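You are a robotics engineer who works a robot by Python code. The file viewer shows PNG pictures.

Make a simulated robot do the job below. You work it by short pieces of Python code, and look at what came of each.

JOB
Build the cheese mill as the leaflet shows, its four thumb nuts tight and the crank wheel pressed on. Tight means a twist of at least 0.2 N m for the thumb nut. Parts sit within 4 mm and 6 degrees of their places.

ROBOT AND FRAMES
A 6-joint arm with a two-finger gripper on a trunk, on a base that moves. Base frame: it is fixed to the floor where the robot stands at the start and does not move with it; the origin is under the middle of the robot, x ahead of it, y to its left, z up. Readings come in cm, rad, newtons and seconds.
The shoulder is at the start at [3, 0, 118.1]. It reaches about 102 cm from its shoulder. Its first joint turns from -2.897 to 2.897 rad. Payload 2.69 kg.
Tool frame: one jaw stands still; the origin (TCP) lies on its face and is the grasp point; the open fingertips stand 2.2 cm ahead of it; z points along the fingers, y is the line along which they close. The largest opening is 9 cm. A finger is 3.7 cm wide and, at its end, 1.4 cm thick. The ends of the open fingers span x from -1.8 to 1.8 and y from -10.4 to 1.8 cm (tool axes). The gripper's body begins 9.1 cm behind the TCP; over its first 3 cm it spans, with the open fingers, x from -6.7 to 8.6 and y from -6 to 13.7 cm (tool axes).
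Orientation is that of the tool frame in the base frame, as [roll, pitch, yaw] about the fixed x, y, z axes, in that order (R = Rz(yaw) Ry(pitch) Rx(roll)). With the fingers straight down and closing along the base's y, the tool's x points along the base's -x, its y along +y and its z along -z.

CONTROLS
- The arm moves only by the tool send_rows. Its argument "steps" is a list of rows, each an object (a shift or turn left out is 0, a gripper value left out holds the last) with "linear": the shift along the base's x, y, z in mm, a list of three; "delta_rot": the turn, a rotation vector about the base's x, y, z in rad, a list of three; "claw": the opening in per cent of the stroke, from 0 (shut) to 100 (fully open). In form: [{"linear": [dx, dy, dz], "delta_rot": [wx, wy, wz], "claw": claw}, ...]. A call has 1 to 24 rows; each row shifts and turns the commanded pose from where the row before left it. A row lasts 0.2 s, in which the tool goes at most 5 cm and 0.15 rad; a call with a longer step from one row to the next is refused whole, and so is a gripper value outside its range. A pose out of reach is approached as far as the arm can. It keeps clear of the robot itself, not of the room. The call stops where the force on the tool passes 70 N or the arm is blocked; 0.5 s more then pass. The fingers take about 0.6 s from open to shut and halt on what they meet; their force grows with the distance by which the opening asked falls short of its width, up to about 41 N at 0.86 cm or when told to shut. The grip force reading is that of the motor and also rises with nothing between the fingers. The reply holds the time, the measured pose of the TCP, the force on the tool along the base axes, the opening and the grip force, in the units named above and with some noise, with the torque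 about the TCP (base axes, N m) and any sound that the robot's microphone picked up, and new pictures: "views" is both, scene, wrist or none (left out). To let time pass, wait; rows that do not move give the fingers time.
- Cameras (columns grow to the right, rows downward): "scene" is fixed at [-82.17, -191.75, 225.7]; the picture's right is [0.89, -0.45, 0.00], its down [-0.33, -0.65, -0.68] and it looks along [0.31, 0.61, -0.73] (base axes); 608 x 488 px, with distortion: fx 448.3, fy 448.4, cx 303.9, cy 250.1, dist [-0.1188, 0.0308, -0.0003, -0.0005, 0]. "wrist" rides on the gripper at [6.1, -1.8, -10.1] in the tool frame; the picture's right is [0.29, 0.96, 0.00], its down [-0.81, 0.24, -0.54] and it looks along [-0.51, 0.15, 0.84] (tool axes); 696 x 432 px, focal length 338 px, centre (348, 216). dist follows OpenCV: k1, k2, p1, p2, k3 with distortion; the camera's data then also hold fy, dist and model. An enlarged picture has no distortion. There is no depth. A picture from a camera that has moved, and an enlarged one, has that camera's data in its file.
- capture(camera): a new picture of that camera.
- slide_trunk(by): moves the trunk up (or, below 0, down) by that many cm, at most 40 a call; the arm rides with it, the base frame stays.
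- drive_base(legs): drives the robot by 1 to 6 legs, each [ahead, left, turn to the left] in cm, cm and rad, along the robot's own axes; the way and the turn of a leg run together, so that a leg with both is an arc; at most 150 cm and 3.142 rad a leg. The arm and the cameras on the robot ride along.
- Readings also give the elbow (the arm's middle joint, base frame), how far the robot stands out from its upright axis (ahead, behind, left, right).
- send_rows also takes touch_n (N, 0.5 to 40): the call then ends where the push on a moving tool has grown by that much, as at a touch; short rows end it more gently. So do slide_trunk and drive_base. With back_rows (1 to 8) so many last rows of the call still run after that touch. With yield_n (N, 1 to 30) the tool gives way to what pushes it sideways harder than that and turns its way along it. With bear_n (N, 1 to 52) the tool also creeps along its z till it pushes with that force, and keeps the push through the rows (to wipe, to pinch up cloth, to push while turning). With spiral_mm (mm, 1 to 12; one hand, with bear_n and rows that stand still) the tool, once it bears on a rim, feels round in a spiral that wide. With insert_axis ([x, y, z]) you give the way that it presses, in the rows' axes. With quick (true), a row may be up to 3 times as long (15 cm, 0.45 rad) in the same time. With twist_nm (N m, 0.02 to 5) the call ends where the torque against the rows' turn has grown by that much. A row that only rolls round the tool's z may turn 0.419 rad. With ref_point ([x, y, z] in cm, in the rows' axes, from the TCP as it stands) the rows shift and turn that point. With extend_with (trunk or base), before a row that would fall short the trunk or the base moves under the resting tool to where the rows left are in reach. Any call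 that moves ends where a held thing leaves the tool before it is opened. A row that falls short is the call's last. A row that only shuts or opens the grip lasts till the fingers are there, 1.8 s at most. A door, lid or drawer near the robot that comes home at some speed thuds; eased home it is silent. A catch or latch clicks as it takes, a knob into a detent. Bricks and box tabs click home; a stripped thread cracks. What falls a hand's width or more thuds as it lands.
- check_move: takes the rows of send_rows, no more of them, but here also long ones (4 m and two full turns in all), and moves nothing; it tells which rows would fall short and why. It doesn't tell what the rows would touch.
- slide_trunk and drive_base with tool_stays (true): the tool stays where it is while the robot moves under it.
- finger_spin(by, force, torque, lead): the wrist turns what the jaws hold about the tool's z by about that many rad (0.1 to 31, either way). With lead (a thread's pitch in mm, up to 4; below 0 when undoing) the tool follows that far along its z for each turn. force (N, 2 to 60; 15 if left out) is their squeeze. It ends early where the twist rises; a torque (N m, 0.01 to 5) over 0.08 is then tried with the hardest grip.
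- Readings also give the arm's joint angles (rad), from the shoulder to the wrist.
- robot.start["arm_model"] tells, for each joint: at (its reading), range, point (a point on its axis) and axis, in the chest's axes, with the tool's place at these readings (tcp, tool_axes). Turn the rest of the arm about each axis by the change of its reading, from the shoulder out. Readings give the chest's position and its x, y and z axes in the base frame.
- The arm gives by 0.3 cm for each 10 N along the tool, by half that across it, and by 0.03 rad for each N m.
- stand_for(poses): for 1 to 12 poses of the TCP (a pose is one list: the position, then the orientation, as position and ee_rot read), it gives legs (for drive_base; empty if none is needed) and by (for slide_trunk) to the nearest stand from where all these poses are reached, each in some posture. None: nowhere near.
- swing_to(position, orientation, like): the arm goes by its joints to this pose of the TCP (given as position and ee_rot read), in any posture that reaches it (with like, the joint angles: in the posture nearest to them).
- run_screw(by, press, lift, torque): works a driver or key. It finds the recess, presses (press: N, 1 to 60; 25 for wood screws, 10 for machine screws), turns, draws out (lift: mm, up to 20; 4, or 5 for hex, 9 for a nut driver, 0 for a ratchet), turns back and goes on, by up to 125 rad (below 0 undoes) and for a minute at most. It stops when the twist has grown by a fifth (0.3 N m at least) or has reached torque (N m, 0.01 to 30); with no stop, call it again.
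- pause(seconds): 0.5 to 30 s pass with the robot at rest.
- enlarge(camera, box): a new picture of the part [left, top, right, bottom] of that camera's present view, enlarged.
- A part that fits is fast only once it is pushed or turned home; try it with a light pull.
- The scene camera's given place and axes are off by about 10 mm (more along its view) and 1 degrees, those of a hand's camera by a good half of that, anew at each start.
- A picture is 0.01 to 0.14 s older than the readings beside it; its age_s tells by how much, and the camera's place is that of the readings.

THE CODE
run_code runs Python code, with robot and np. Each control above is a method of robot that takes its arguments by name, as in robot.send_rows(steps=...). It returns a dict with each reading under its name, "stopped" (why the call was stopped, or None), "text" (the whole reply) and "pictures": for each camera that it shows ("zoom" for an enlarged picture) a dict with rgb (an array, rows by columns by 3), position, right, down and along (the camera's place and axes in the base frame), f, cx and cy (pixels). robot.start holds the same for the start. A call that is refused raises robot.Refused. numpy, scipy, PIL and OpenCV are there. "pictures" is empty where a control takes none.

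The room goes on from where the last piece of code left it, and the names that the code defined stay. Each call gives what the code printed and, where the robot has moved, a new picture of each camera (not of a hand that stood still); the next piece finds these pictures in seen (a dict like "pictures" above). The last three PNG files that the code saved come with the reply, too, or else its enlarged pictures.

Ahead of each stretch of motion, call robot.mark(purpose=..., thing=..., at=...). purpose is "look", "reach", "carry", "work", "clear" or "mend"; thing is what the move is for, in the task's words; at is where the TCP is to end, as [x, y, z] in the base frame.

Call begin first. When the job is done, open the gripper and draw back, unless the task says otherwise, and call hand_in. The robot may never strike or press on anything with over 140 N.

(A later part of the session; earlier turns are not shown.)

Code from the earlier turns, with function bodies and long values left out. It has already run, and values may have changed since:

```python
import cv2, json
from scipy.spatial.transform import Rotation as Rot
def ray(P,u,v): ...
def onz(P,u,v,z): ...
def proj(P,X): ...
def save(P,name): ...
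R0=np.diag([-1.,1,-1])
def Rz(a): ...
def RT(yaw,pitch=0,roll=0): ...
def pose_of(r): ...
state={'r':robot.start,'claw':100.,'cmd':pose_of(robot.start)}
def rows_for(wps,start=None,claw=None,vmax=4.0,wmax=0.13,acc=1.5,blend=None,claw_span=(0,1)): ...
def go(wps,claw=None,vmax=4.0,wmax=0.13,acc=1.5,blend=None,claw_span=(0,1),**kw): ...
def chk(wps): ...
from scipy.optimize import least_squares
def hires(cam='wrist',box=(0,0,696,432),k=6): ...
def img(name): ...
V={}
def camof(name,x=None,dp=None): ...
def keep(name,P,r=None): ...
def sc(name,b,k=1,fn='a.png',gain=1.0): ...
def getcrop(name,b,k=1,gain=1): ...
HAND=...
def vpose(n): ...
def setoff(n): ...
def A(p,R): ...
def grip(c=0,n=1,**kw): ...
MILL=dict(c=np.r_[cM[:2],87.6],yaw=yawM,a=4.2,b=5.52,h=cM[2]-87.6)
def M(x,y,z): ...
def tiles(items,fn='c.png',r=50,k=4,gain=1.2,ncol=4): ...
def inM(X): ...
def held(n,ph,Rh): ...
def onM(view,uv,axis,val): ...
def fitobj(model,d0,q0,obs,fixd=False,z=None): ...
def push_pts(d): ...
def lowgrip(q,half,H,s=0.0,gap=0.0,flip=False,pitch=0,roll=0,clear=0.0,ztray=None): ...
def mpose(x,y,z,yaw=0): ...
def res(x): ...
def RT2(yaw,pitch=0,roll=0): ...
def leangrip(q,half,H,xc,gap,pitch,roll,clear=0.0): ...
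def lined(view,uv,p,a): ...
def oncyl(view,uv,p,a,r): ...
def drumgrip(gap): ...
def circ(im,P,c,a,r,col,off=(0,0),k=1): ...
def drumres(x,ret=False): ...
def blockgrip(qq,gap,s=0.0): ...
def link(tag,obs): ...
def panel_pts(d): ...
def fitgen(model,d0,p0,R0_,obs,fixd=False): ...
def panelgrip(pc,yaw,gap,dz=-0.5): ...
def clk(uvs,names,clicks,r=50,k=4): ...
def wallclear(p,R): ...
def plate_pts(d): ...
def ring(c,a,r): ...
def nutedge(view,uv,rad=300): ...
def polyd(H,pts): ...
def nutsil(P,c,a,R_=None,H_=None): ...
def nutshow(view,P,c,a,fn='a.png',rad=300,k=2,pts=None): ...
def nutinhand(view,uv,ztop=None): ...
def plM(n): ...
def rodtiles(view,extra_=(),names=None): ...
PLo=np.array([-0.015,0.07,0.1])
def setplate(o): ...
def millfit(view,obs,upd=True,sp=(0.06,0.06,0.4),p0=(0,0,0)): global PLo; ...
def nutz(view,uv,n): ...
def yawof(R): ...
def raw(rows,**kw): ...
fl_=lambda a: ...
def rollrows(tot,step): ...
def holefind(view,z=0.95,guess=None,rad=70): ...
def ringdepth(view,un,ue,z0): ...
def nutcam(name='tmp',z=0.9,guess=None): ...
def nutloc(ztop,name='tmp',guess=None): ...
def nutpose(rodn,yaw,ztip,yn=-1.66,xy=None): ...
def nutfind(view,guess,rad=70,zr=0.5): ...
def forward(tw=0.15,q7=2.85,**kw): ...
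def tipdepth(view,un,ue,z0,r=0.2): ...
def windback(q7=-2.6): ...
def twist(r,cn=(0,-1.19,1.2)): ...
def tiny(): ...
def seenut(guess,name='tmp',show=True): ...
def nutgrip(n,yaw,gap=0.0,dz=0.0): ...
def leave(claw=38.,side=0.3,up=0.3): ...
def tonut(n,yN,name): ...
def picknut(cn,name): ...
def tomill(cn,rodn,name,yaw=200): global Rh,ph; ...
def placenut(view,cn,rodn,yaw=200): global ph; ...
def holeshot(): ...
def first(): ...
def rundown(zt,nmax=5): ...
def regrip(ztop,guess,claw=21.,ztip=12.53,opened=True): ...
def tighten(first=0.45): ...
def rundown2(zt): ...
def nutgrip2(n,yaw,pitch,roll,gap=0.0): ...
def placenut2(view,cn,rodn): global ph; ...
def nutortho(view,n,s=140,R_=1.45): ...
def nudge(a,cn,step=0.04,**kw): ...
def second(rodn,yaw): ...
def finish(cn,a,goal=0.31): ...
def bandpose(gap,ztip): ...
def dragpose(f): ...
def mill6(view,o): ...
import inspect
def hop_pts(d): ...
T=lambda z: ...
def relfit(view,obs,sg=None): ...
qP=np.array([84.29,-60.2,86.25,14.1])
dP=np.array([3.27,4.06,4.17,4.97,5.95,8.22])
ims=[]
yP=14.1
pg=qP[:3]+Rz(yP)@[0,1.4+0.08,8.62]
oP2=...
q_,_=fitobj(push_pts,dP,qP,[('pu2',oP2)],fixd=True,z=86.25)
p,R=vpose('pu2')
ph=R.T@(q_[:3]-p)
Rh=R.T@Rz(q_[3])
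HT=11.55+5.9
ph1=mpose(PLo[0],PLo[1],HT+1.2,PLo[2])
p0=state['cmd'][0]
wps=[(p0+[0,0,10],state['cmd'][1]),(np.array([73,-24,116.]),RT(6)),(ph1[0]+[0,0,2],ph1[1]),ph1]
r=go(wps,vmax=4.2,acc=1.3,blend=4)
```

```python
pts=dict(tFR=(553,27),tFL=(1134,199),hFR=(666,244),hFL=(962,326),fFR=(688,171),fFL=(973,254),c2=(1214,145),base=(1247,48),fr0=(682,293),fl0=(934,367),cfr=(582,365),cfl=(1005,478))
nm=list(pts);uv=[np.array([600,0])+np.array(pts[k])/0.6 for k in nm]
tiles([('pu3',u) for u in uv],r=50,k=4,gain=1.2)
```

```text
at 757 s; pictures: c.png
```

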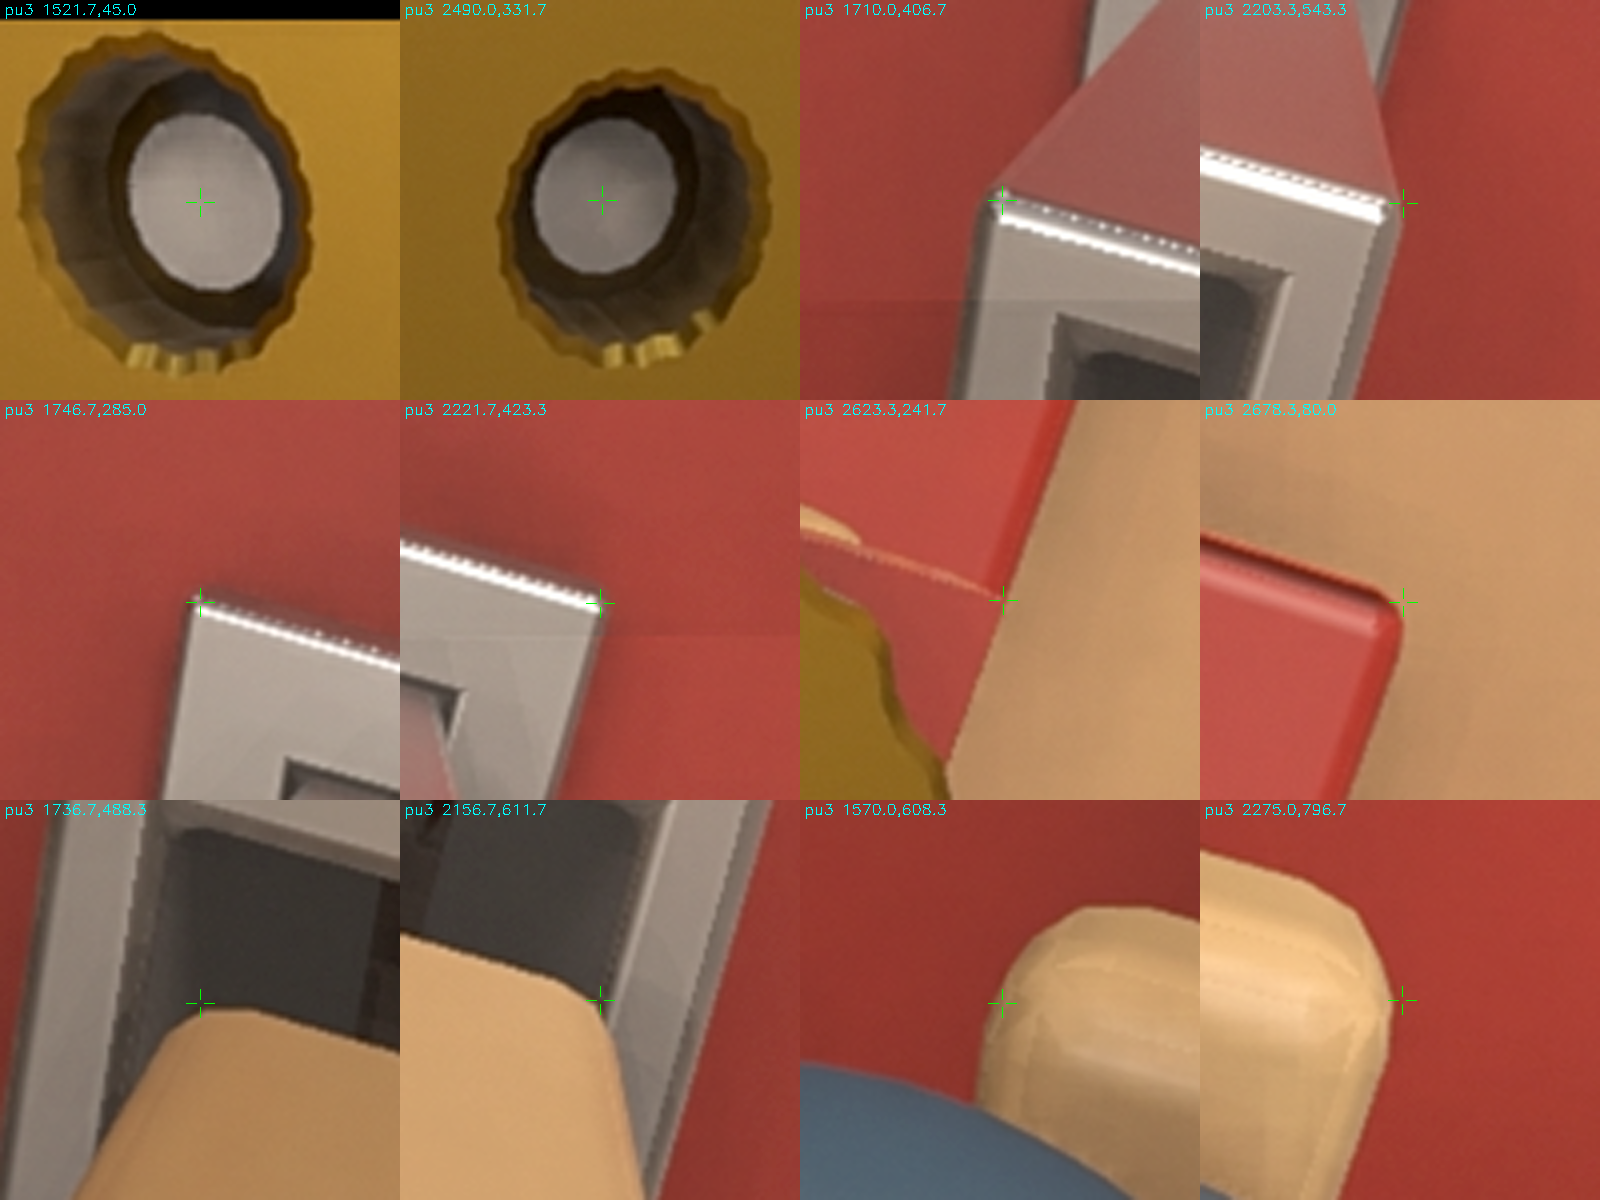

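```python
o=clk(uv,nm,[(206,202),(605,196),(981,197),(1406,213),(193,601),(606,605),(1003,600),None,(192,997),(608,992),(993,985),(1400,1005)])
o.update(clk(uv[:2],['nFR','nFL'],[(165,203),(635,218)]))
relfit('pu3',{k:o[k] for k in ('tFR','tFL','nFR','nFL','c2')})
for z in (17.35,17.45,17.55):
    a,b=onM('pu3',o['hFR'],2,z),onM('pu3',o['hFL'],2,z);print('hopper top',z,(a+b)/2,np.linalg.norm(a-b),np.degrees(np.arctan2(*(b-a)[1::-1]))-90)
a,b=onM('pu3',o['fFR'],2,12.4),onM('pu3',o['fFL'],2,12.4);print('flange',(a+b)/2,np.linalg.norm(a-b),np.degrees(np.arctan2(*(b-a)[1::-1]))-90)
pp,RR=held('pu3',ph,Rh);zb=inM(pp)[2];print('model',inM(pp))
a,b=onM('pu3',o['fr0'],2,zb),onM('pu3',o['fl0'],2,zb);print('pusher bottom',(a+b)/2,np.linalg.norm(a-b),np.degrees(np.arctan2(*(b-a)[1::-1]))-90)
for h in (5.95,6.1):
    a,b=onM('pu3',o['cfr'],2,zb+h),onM('pu3',o['cfl'],2,zb+h);print('pusher cap',(a+b)/2,np.linalg.norm(a-b),np.degrees(np.arctan2(*(b-a)[1::-1]))-90)
print('tcp',inM(vpose('pu3')[0]),np.degrees(Rot.from_matrix(RT(MILL['yaw']).T@vpose('pu3')[1]).as_rotvec()))
```

```text
relfit [-0.1 -0.1  0.2 -0.1 -0.2  0.4 -0.   0.2 -0.  -0.3] [ 0.011 -0.06   0.041 -0.001  0.     0.003]
hopper top 17.35 [-2.002 -0.008 17.35 ] 5.008110954524973 -0.35553998277845267
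hopper top 17.45 [-2.022 -0.007 17.45 ] 4.98423379509334 -0.35553998277845267
hopper top 17.55 [-2.042 -0.007 17.55 ] 4.960356635661706 -0.35553998277843846
flange [-2.418 -0.009 12.4  ] 5.7663372999198845 -0.3977490936786694
model [ 0.151  0.119 18.534]
pusher bottom [-1.592  0.059 18.534] 4.098032163162665 -1.1111512056880741
pusher cap [-1.944  0.177 24.484] 4.961863018700989 -0.9523773154930524
pusher cap [-1.99   0.177 24.634] 4.908088778784195 -0.9523773154930382
tcp [ 0.085  1.456 27.09 ] [ 0.336 -0.097  1.351]
at 757 s; pictures: none, as the robot has not moved
```

```python
Rm=Rz(MILL['yaw'])@Rot.from_rotvec([-0.0197*0.8,0.016*0.6,0]).as_matrix()@Rz(-1.0)
p,R=vpose('pu3');ph=R.T@(M(0.06,0.07,18.534)-p);Rh=R.T@Rm;setoff('pu3')
T=lambda z: mpose(0.075,-0.007,z,-0.38)
r=go([T(17.9),T(16.5),T(11.4)],vmax=0.5,acc=0.3,blend=0.2,touch_n=4)
p,R=pose_of(r);print(inM(p+R@ph));tiny()
```

```text
cmd-actual [-0.119 -0.203  0.125] [0.006 0.001 0.003]
t 761.2 pos [62.78, 10.47, 108.33] rot [3.133, 0.007, 3.078] F [0.1, 0.1, -0.9] T [0.01, -0.04, 0.01] w 2.6 ff 40.8 STOP: stopped in row 16: the force on the tool changed by as much as was asked; the commanded pose now lies on the row's line, as far along as the tool got
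[ 0.073 -0.131 12.057]
at 761 s; pictures: scene, wrist, a.png
```

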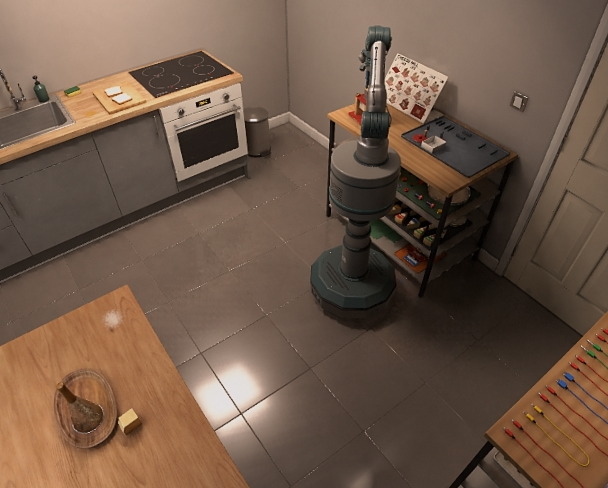

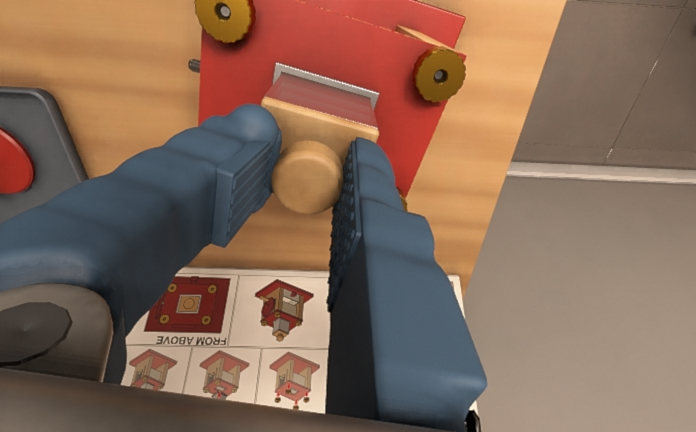

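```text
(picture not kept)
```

```python
keep('pu4',hires())
def views_of(c,m=150):
    out=[]
    for n in V:
        try:
            P=camof(n);u=proj(P,c)[0];sh=img(n).shape;d=c-P['position']
            if d@P['along']>0 and m<u[0]<sh[1]-m and m<u[1]<sh[0]-m and sh[1]>1000: out.append((n,u.round(),round(float(np.linalg.norm(d)),1),round(np.degrees(np.arcsin(-d[2]/np.linalg.norm(d)))),round(np.degrees(np.arctan2(d[1],d[0])))))
        except Exception as e: pass
    return out
cw=np.array([78,-22,87.5]);L=views_of(cw,100)
print(L)
ims=[]
for n,u,dist,el,az in L:
    r_=int(7*V[n]['f']/dist);I_=img(n);x,y=int(u[0])-r_,int(u[1])-r_;pad=np.zeros((2*r_,2*r_,3),np.uint8);x0,y0=max(x,0),max(y,0);sub=I_[y0:y+2*r_,x0:x+2*r_];pad[y0-y:y0-y+sub.shape[0],x0-x:x0-x+sub.shape[1]]=sub
    t=cv2.resize(pad,(260,260),interpolation=cv2.INTER_AREA);cv2.putText(t,n,(4,16),0,0.6,(0,255,255),1);ims.append(t)
while len(ims)%6: ims.append(np.zeros_like(ims[0]))
save(np.vstack([np.hstack(ims[i:i+6]) for i in range(0,len(ims),6)]),'b.png')
sc('pu4',[1000,0,2900,1100],0.7,'a.png',1.2)
```

```text
[('leaf1', array([386., 294.]), 57.0, 44, -28), ('tray1', array([2843.,  595.]), 47.4, 58, 69), ('tray2', array([2847.,  594.]), 47.3, 58, 69), ('m1', array([946., 699.]), 50.7, 46, -38), ('m2', array([112., 541.]), 58.8, 38, -54), ('m7', array([699., 700.]), 52.8, 43, -43), ('m8', array([ 123., 1245.]), 43.2, 27, -43), ('d1', array([2636., 1092.]), 24.2, 59, 147), ('k1a', array([3072.,  767.]), 26.6, 47, 119), ('pa1', array([3034., 1977.]), 35.6, 34, 145), ('pb1', array([3370., 2049.]), 39.5, 31, 153), ('n1e', array([2280., 1971.]), 43.1, 38, -69), ('n1f', array([3805., 1115.]), 38.8, 42, -77), ('n1h', array([2647., 1904.]), 42.1, 38, -71), ('n1i', array([2703., 1902.]), 41.5, 39, -74), ('n1j', array([3753.,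  705.]), 40.4, 43, -69), ('n4c', array([4024., 1115.]), 46.9, 35, -79), ('n1n', array([ 462., 1711.]), 41.9, 38, -48), ('md1', array([ 560., 1757.]), 47.1, 36, -49), ('md2', array([ 336., 1753.]), 44.6, 34, -49), ('pu3', array([288., 854.]), 54.4, 45, -56)]
at 761 s; pictures: b.png, a.png
```

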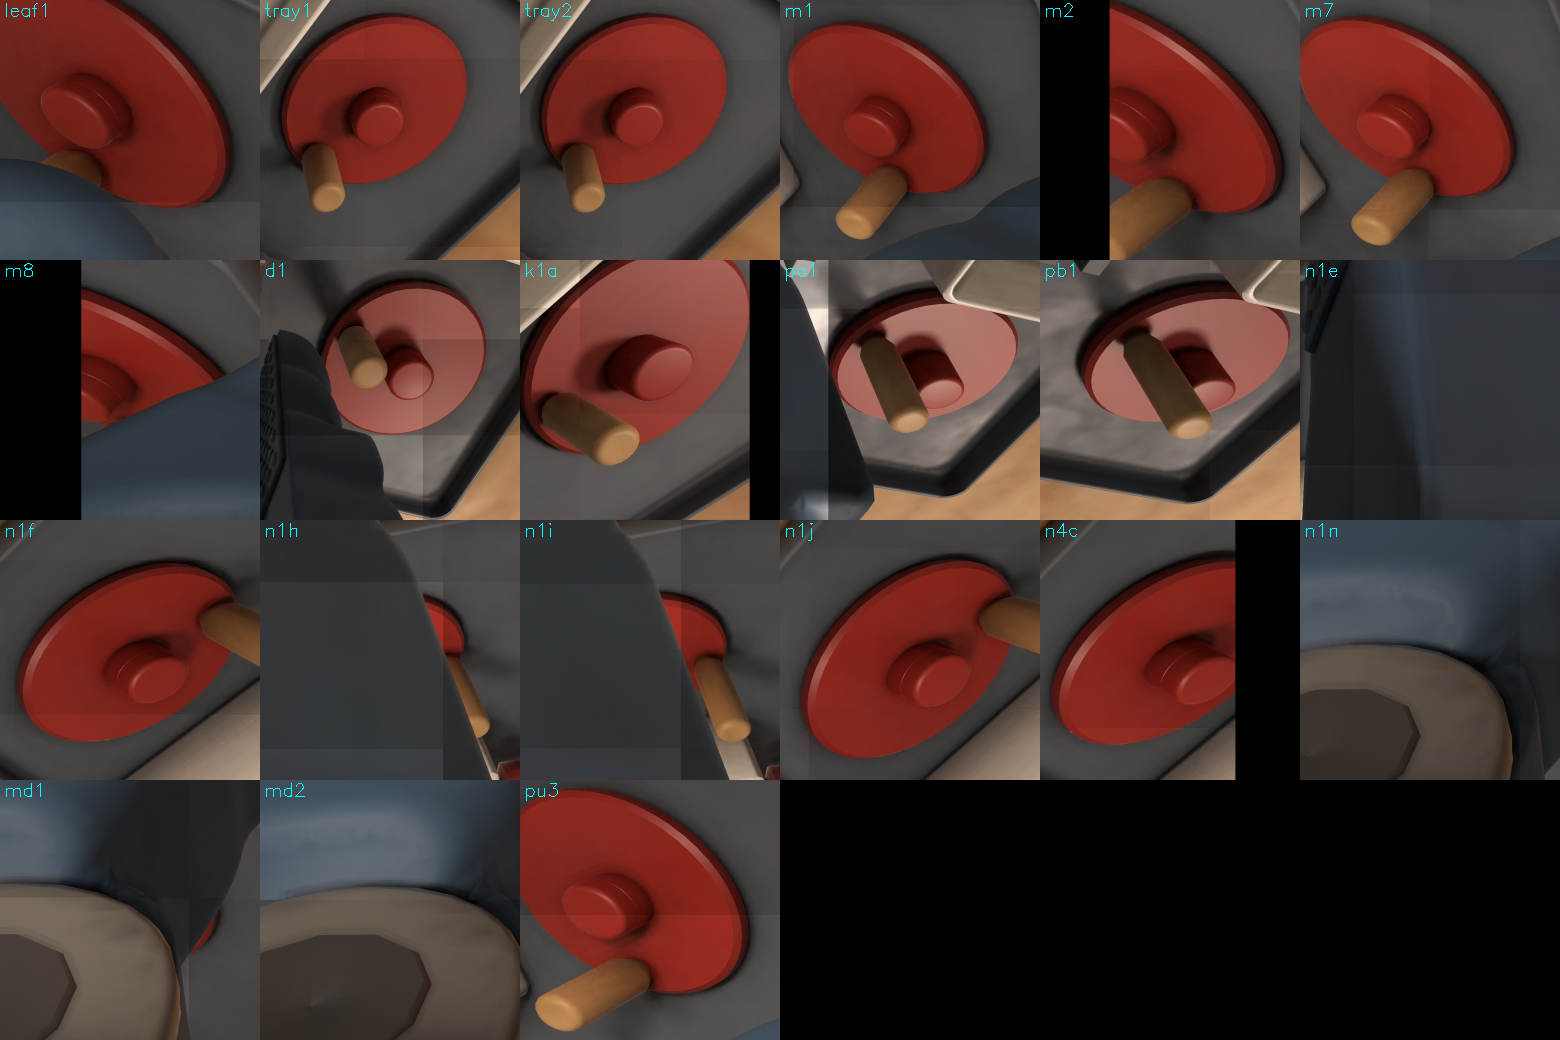

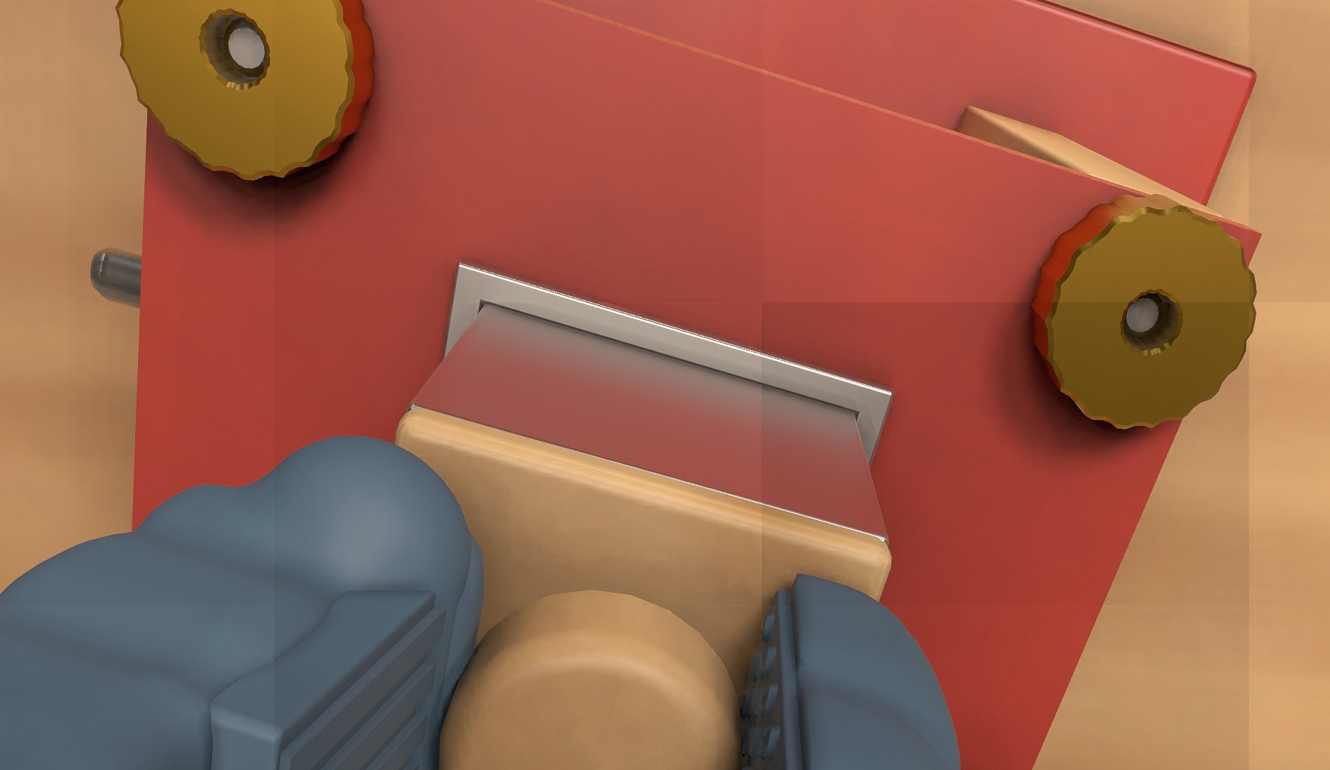

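```python
WB={}
ims=[]
for n,u,dist,el,az in L:
    if n not in ('d1','k1a','pb1','n1j'): continue
    r_=int(7.5*V[n]['f']/dist);x,y=int(u[0])-r_,int(u[1])-r_;x=min(max(x,0),img(n).shape[1]-2*r_);y=min(max(y,0),img(n).shape[0]-2*r_)
    WB[n]=([x,y,x+2*r_,y+2*r_],780/(2*r_));ims.append(getcrop(n,*WB[n],1.3)[:780,:780])
save(np.vstack([np.hstack(ims[:2]),np.hstack(ims[2:])]),'a.png');print(WB)
```

```text
{'d1': ([2009, 465, 3263, 1719], 0.6220095693779905), 'k1a': ([2340, 197, 3480, 1337], 0.6842105263157895), 'pb1': ([2986, 1665, 3754, 2433], 1.015625), 'n1j': ([3378, 330, 4128, 1080], 1.04)}
at 761 s; pictures: a.png
```

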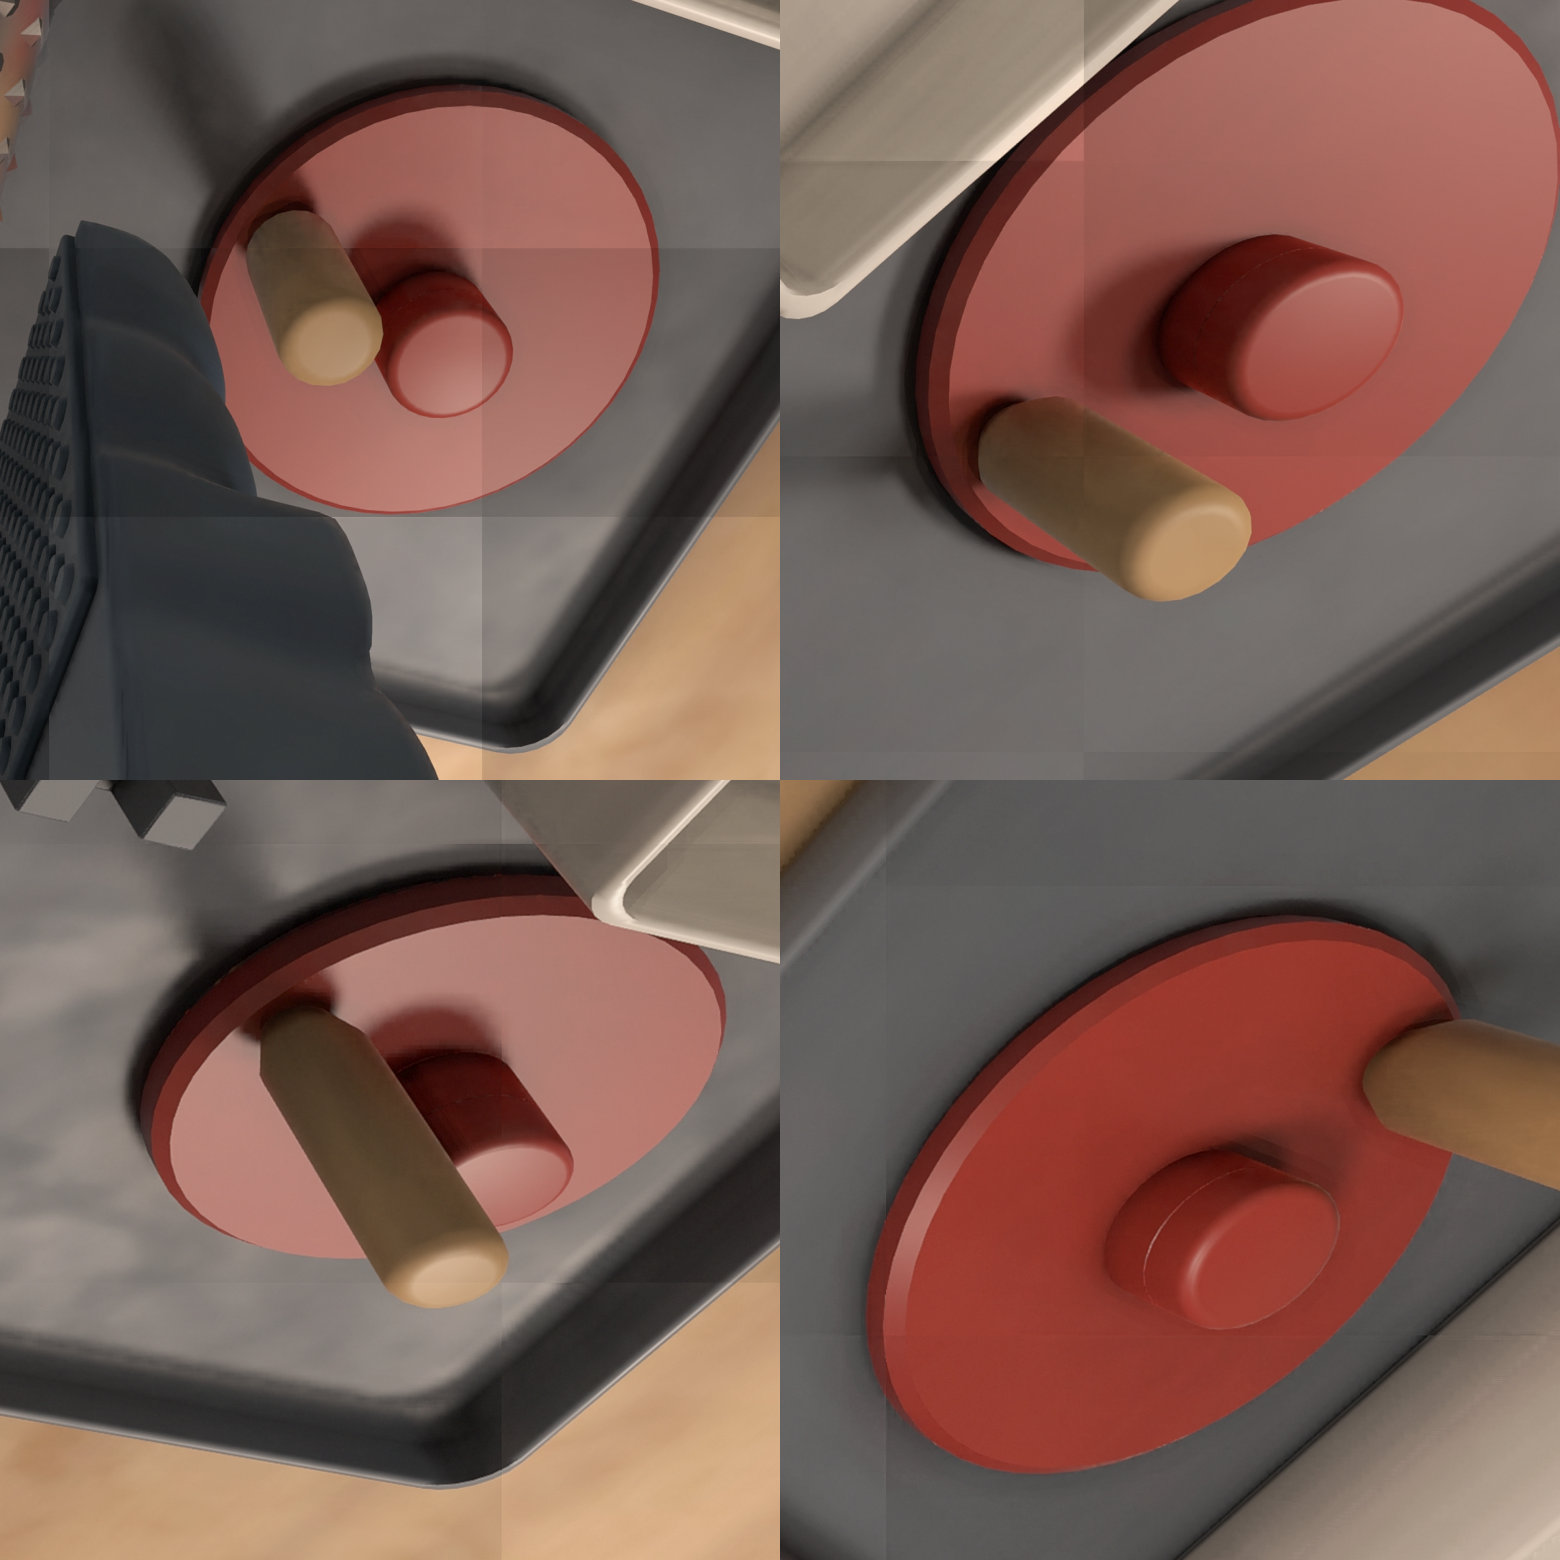

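```python
def U(n,pts,off): b,k=WB[n];return [(np.array(p,float)-off+.5)/k-.5+b[:2] for p in pts]
E={'d1':U('d1',[(470,106),(560,124),(625,176),(653,265),(630,365),(560,452),(400,511),(300,492),(320,155),(400,116)],np.array([0,0])),
'k1a':U('k1a',[(949,400),(975,285),(1050,175),(1150,88),(1280,22),(1500,30),(1556,150),(1500,335),(1400,447)],np.array([780,0])),
'pb1':U('pb1',[(170,1140),(200,1075),(400,945),(530,915),(690,955),(721,1020),(680,1110),(260,1248),(330,1258)],np.array([0,780])),
'n1j':U('n1j',[(904,1330),(935,1215),(1020,1095),(1130,1005),(1300,940),(1400,960),(1430,1200),(1300,1355),(1150,1445),(1040,1468),(950,1440)],np.array([780,780]))}
def res(x):
    return np.array([np.linalg.norm(onz(camof(n),*u,x[2])[:2]-x[:2])-x[3] for n in E for u in E[n]])
s=least_squares(res,[78,-22,87,4],loss='soft_l1',f_scale=0.05);print(s.x,np.abs(s.fun).mean(),np.abs(s.fun).max());xw=s.x
def tri(obs):
    A_=np.zeros((3,3));b_=np.zeros(3)
    for n,u in obs:
        o,d=ray(camof(n),*u);Q=np.eye(3)-np.outer(d,d);A_+=Q;b_+=Q@o
    return np.linalg.solve(A_,b_)
hub=tri([('d1',U('d1',[(450,360)],np.array([0,0]))[0]),('k1a',U('k1a',[(1323,343)],np.array([780,0]))[0]),('pb1',U('pb1',[(508,1184)],np.array([0,780]))[0]),('n1j',U('n1j',[(1265,1255)],np.array([780,780]))[0])])
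han=tri([('d1',U('d1',[(330,337)],np.array([0,0]))[0]),('k1a',U('k1a',[(1192,547)],np.array([780,0]))[0]),('pb1',U('pb1',[(453,1275)],np.array([0,780]))[0])])
print(hub,han,np.linalg.norm((han-hub)[:2]),np.degrees(np.arctan2(*(han-hub)[1::-1])))
ims=[];ez=np.array([0,0,1.])
for n in WB:
    b,k=WB[n];im=getcrop(n,b,k,1.3)[:780,:780].copy();c=np.r_[xw[:2],0]
    for z,rr,col in ((xw[2],xw[3],(0,255,0)),(xw[2]-0.2,xw[3]+0.2,(0,255,255)),(xw[2]-0.6,xw[3]+0.2,(255,255,0)),(xw[2],1.1,(0,255,0)),(hub[2]-0.15,1.1,(255,255,255))):
        circ(im,camof(n),c+[0,0,z],ez,rr,col,b[:2],k)
    ims.append(im)
save(np.vstack([np.hstack(ims[:2]),np.hstack(ims[2:])]),'a.png')
```

```text
[ 77.902 -23.279  87.096   3.963] 0.0528662471712999 0.1888227763103587
[ 77.936 -23.324  88.66 ] [ 81.122 -23.565  91.189] 3.1952927789568286 -4.325051843543223
at 761 s; pictures: a.png
```

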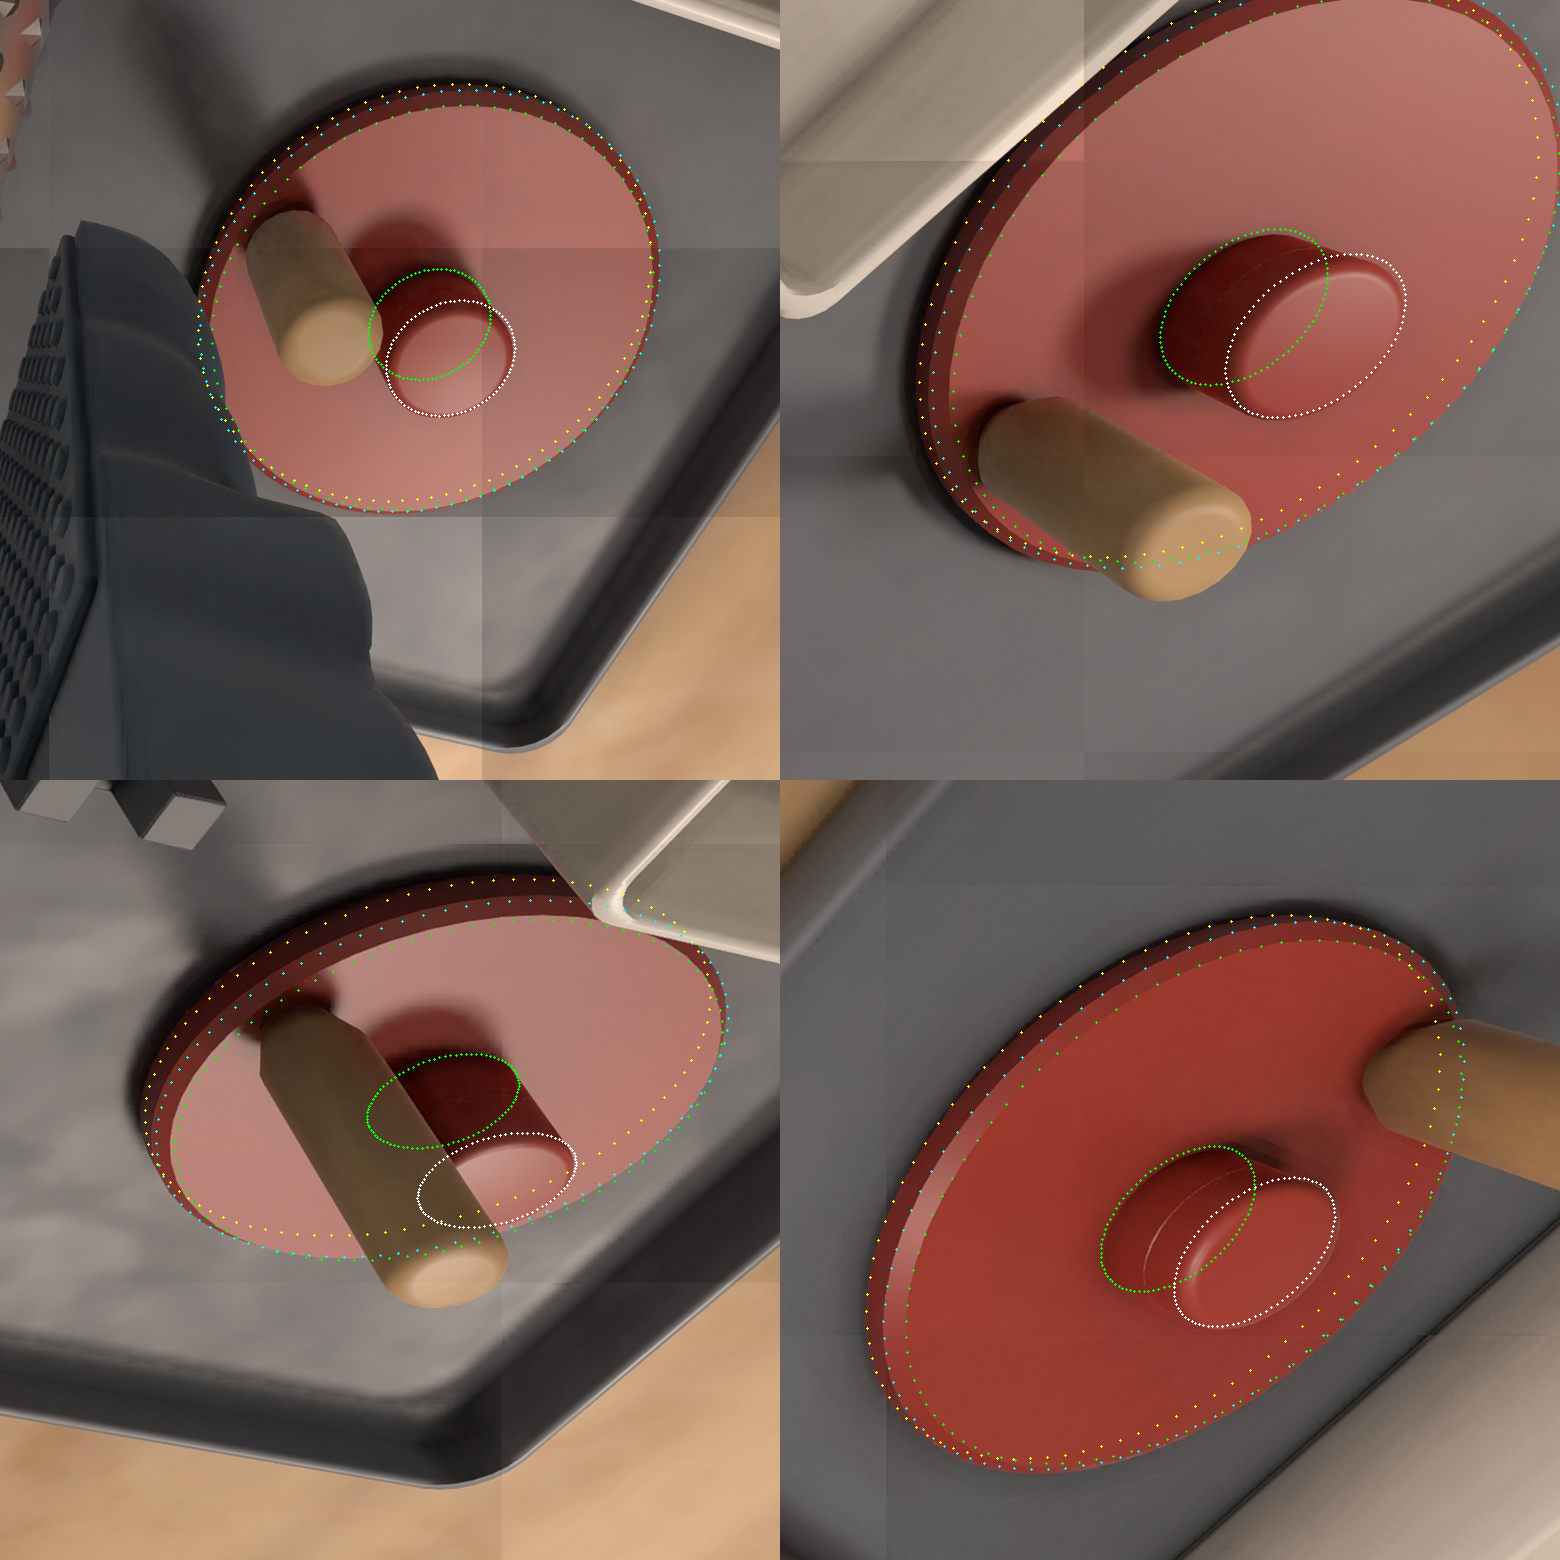

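```python
import types
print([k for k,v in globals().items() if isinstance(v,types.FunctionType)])
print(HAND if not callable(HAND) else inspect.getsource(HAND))
print(robot.start['arm_model'])
cW=np.array([77.91,-23.29,87.08]);yW=-4.3
pgW=cW+Rz(yW)@[0,1.1+0.1,2.4]
Rw=RT(MILL['yaw']-90,-90)
chk([(state['cmd'][0]+[0,0,4],None),(pgW+[0,0,22],RT(yW)),(pgW,RT(yW)),(pgW+[0,0,8],RT(yW)),(M(1.1,-17,10),Rw),(M(1.1,-13,7.93),Rw),(M(1.1,-10,7.93),Rw)])
```

```text
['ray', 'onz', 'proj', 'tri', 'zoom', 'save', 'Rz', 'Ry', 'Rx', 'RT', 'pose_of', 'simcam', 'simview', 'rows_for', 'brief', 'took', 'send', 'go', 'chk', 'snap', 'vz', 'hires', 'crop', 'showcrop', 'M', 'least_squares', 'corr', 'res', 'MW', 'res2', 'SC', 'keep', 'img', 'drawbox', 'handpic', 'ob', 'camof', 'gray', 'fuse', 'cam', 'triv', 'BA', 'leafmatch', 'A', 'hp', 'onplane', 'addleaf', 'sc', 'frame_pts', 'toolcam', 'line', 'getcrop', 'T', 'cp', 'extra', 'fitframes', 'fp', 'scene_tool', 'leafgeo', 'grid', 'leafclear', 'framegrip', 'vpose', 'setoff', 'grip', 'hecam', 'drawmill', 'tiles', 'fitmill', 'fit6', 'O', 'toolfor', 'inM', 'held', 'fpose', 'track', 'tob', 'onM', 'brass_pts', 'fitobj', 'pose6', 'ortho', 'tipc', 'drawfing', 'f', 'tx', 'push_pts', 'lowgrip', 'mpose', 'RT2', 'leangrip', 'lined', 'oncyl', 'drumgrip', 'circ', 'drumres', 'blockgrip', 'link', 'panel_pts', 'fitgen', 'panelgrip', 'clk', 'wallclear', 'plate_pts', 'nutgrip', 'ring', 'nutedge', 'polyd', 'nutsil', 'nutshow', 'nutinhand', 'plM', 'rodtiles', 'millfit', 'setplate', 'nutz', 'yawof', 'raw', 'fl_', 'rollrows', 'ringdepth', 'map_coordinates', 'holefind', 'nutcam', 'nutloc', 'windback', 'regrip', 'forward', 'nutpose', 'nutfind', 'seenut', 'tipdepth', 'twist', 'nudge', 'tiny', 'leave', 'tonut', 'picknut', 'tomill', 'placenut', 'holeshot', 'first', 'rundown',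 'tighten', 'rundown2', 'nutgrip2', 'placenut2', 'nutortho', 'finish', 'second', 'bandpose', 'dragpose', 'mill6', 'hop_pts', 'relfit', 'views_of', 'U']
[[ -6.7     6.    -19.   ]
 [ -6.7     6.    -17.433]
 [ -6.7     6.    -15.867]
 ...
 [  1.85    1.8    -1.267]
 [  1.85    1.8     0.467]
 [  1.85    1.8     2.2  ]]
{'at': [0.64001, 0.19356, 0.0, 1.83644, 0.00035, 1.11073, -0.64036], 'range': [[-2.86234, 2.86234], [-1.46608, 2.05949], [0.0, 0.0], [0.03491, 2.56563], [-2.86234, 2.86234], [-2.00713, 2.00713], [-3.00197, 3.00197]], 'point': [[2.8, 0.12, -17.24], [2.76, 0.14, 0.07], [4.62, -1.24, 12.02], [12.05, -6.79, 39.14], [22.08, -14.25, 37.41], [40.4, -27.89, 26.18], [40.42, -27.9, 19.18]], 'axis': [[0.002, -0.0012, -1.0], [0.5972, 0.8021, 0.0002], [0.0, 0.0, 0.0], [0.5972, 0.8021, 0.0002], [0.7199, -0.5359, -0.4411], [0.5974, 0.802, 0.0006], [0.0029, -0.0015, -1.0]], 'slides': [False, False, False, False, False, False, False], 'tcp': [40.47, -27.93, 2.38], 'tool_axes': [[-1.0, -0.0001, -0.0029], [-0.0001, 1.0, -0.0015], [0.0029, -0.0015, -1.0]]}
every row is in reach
at 761 s; pictures: scene, wrist
```

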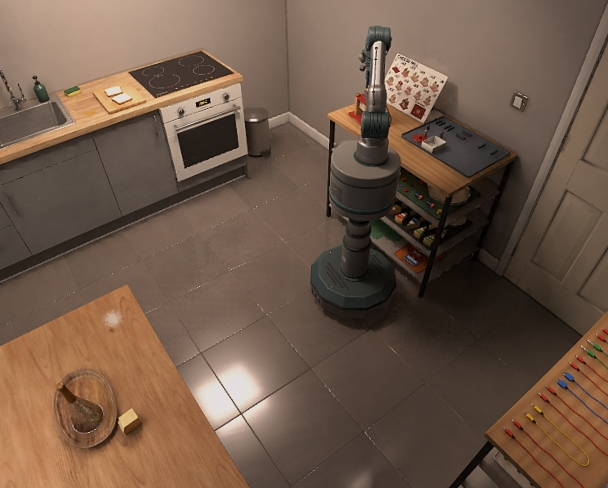

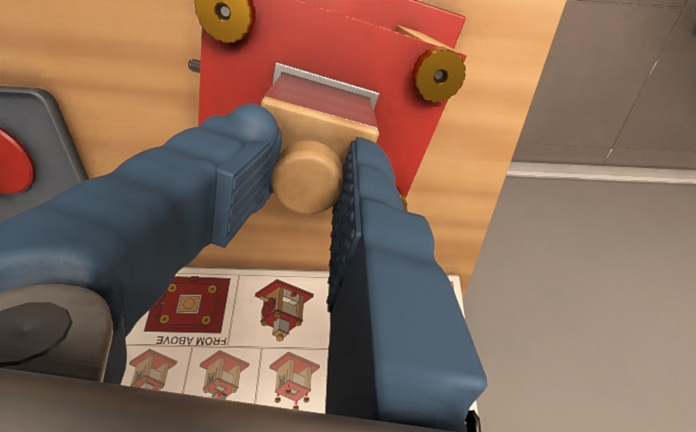

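```python
AM=robot.start['arm_model']
def FK(q,r=None):
    r=r or state['r'];c=np.array(r['chest position']);C=np.array(r['chest axes']).T
    T=np.eye(4);pts=[]
    for i in range(7):
        a=np.array(AM['axis'][i],float);p=np.array(AM['point'][i],float);pts.append(c+C@(T[:3,:3]@p+T[:3,3]))
        if np.linalg.norm(a)<.5: continue
        R=Rot.from_rotvec(a/np.linalg.norm(a)*(q[i]-AM['at'][i])).as_matrix();Ti=np.eye(4);Ti[:3,:3]=R;Ti[:3,3]=p-R@p;T=T@Ti
    return c+C@(T[:3,:3]@np.array(AM['tcp'])+T[:3,3]),C@T[:3,:3]@np.array(AM['tool_axes']).T,np.array(pts)
def IK(p,R,q0):
    def f(x):
        q=np.insert(x,2,0);a,B,_=FK(q);return np.r_[a-p,30*Rot.from_matrix(B@R.T).as_rotvec()]
    s=least_squares(f,np.delete(q0,2));return np.insert(s.x,2,0),np.abs(s.fun).max()
print(FK(state['r']['joint angles'])[0],state['r']['position'])
def simpath(wps,start=None,q=None,every=2,**kw):
    rows,_=rows_for(wps,start=start,**kw);p,R=start or state['cmd'];q=np.array(state['r']['joint angles'] if q is None else q);q,_=IK(p,R,q);out=[]
    for i,w in enumerate(rows):
        p=p+np.array(w['linear'])/10;R=Rot.from_rotvec(w['delta_rot']).as_matrix()@R;qn,e=IK(p,R,q);dq=np.abs(qn-q).max();q=qn
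        H=p+HAND@R.T;out.append((p,R))
        if i%every==0 or i==len(rows)-1: print(i,p.round(1),q.round(2),'dq %.2f'%dq,'wrist',FK(q)[2][5].round(1),'low hand',H[H[:,2].argmin()].round(1))
    return q,out
q,_=simpath([(pgW+[0,0,7],RT(yW)),(M(5,-19,12),RT(MILL['yaw']-70,-70)),(M(1.1,-15,7.93),Rw),(M(1.1,-10,7.93),Rw)],start=(pgW,RT(yW)))
```

```text
[ 62.538  10.757 108.48 ] [62.78, 10.47, 108.33]
0 [ 78.  -22.1  90.4] [-0.4   0.75  0.    1.88  0.01  0.51  0.47] dq 0.02 wrist [ 78.  -22.1 114.2] low hand [ 79.8 -22.2  88.2]
2 [ 77.8 -21.9  95.7] [-0.4   0.65  0.    1.88  0.01  0.61  0.47] dq 0.06 wrist [ 77.9 -21.9 119.5] low hand [ 79.6 -22.   93.5]
4 [ 76.2 -20.1  97. ] [-0.36  0.65  0.    1.84  0.28  0.75  0.39] dq 0.12 wrist [ 79.8 -23.5 120.3] low hand [ 77.7 -20.3  94.5]
6 [ 74.5 -18.2  97.5] [-0.32  0.68  0.    1.83  0.5   0.87  0.36] dq 0.11 wrist [ 80.8 -25.2 119.4] low hand [ 75.5 -18.2  94.8]
8 [ 72.7 -16.3  98. ] [-0.29  0.7   0.    1.85  0.71  0.96  0.34] dq 0.10 wrist [ 80.9 -27.1 117.6] low hand [ 73.3 -16.1  95.2]
10 [ 71.  -14.4  98.5] [-0.26  0.73  0.    1.89  0.92  1.04  0.33] dq 0.10 wrist [ 80.  -28.8 115.2] low hand [ 71.2 -13.9  95.7]
12 [ 69.2 -12.5  99. ] [-0.25  0.76  0.    1.96  1.13  1.12  0.3 ] dq 0.11 wrist [ 78.  -30.2 112.2] low hand [ 69.1 -11.6  96.3]
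14 [ 67.5 -10.6  99.5] [-0.25  0.8   0.    2.05  1.35  1.21  0.27] dq 0.11 wrist [ 74.9 -31.1 109. ] low hand [67.1 -9.3 96.9]
16 [65.6 -8.5 98.3] [-0.27  0.89  0.    2.15  1.64  1.33  0.09] dq 0.16 wrist [ 69.9 -31.2 103.8] low hand [ 73.6 -18.   94.1]
18 [63.6 -6.3 96.2] [-0.35  1.05  0.    2.22  1.92  1.57 -0.13] dq 0.14 wrist [ 63.8 -30.   97.4] low hand [ 69.7 -16.2  90. ]
20 [63.3 -1.6 95.6] [-0.49  1.09  0.    2.18  2.1   1.64 -0.12] dq 0.06 wrist [ 62.2 -25.4  95.6] low hand [ 68.4 -20.8  88.9]
21 [63.3 -0.7 95.6] [-0.51  1.09  0.    2.17  2.12  1.64 -0.1 ] dq 0.02 wrist [ 62.3 -24.5  95.6] low hand [ 68.5 -19.9  88.9]
at 761 s; pictures: none, as the robot has not moved
```

```python
robot.mark(purpose='clear',thing='pusher',at=fl_(pose_of(state['r'])[0]+[0,0,4.5]))
leave(claw=40.,side=0.3,up=0.3)
p0,R0_=state['cmd']
phov=pgW+[0,0,2.6]
wps=[(p0+[0,0,5.5],R0_),(np.array([71,-7,111.]),RT(yW)),(phov+[0,0,7],RT(yW)),(phov,RT(yW))]
robot.mark(purpose='reach',thing='crank wheel',at=fl_(pgW))
r=go(wps,claw=36,claw_span=(0.4,0.8),vmax=4.2,acc=1.3,blend=2.5)
assert not r['stopped']
keep('wh1',hires())
I=img('wh1');sc('wh1',[0,0,I.shape[1],I.shape[0]],0.38,'a.png',1.2)
```

```text
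t 762.1 pos [62.62, 10.82, 108.59] rot [3.135, 0.004, 3.079] F [-0.1, -1.0, 0.2] T [0.04, 0.0, 0.04] w 3.6 ff 0.1 STOP: None
t 765.8 pos [78.14, -22.16, 92.14] rot [-3.14, 0.008, 3.066] F [-0.2, -0.9, 0.0] T [-0.01, 0.02, -0.02] w 3.19 ff 0.1 STOP: None
at 766 s; pictures: scene, wrist, a.png
```

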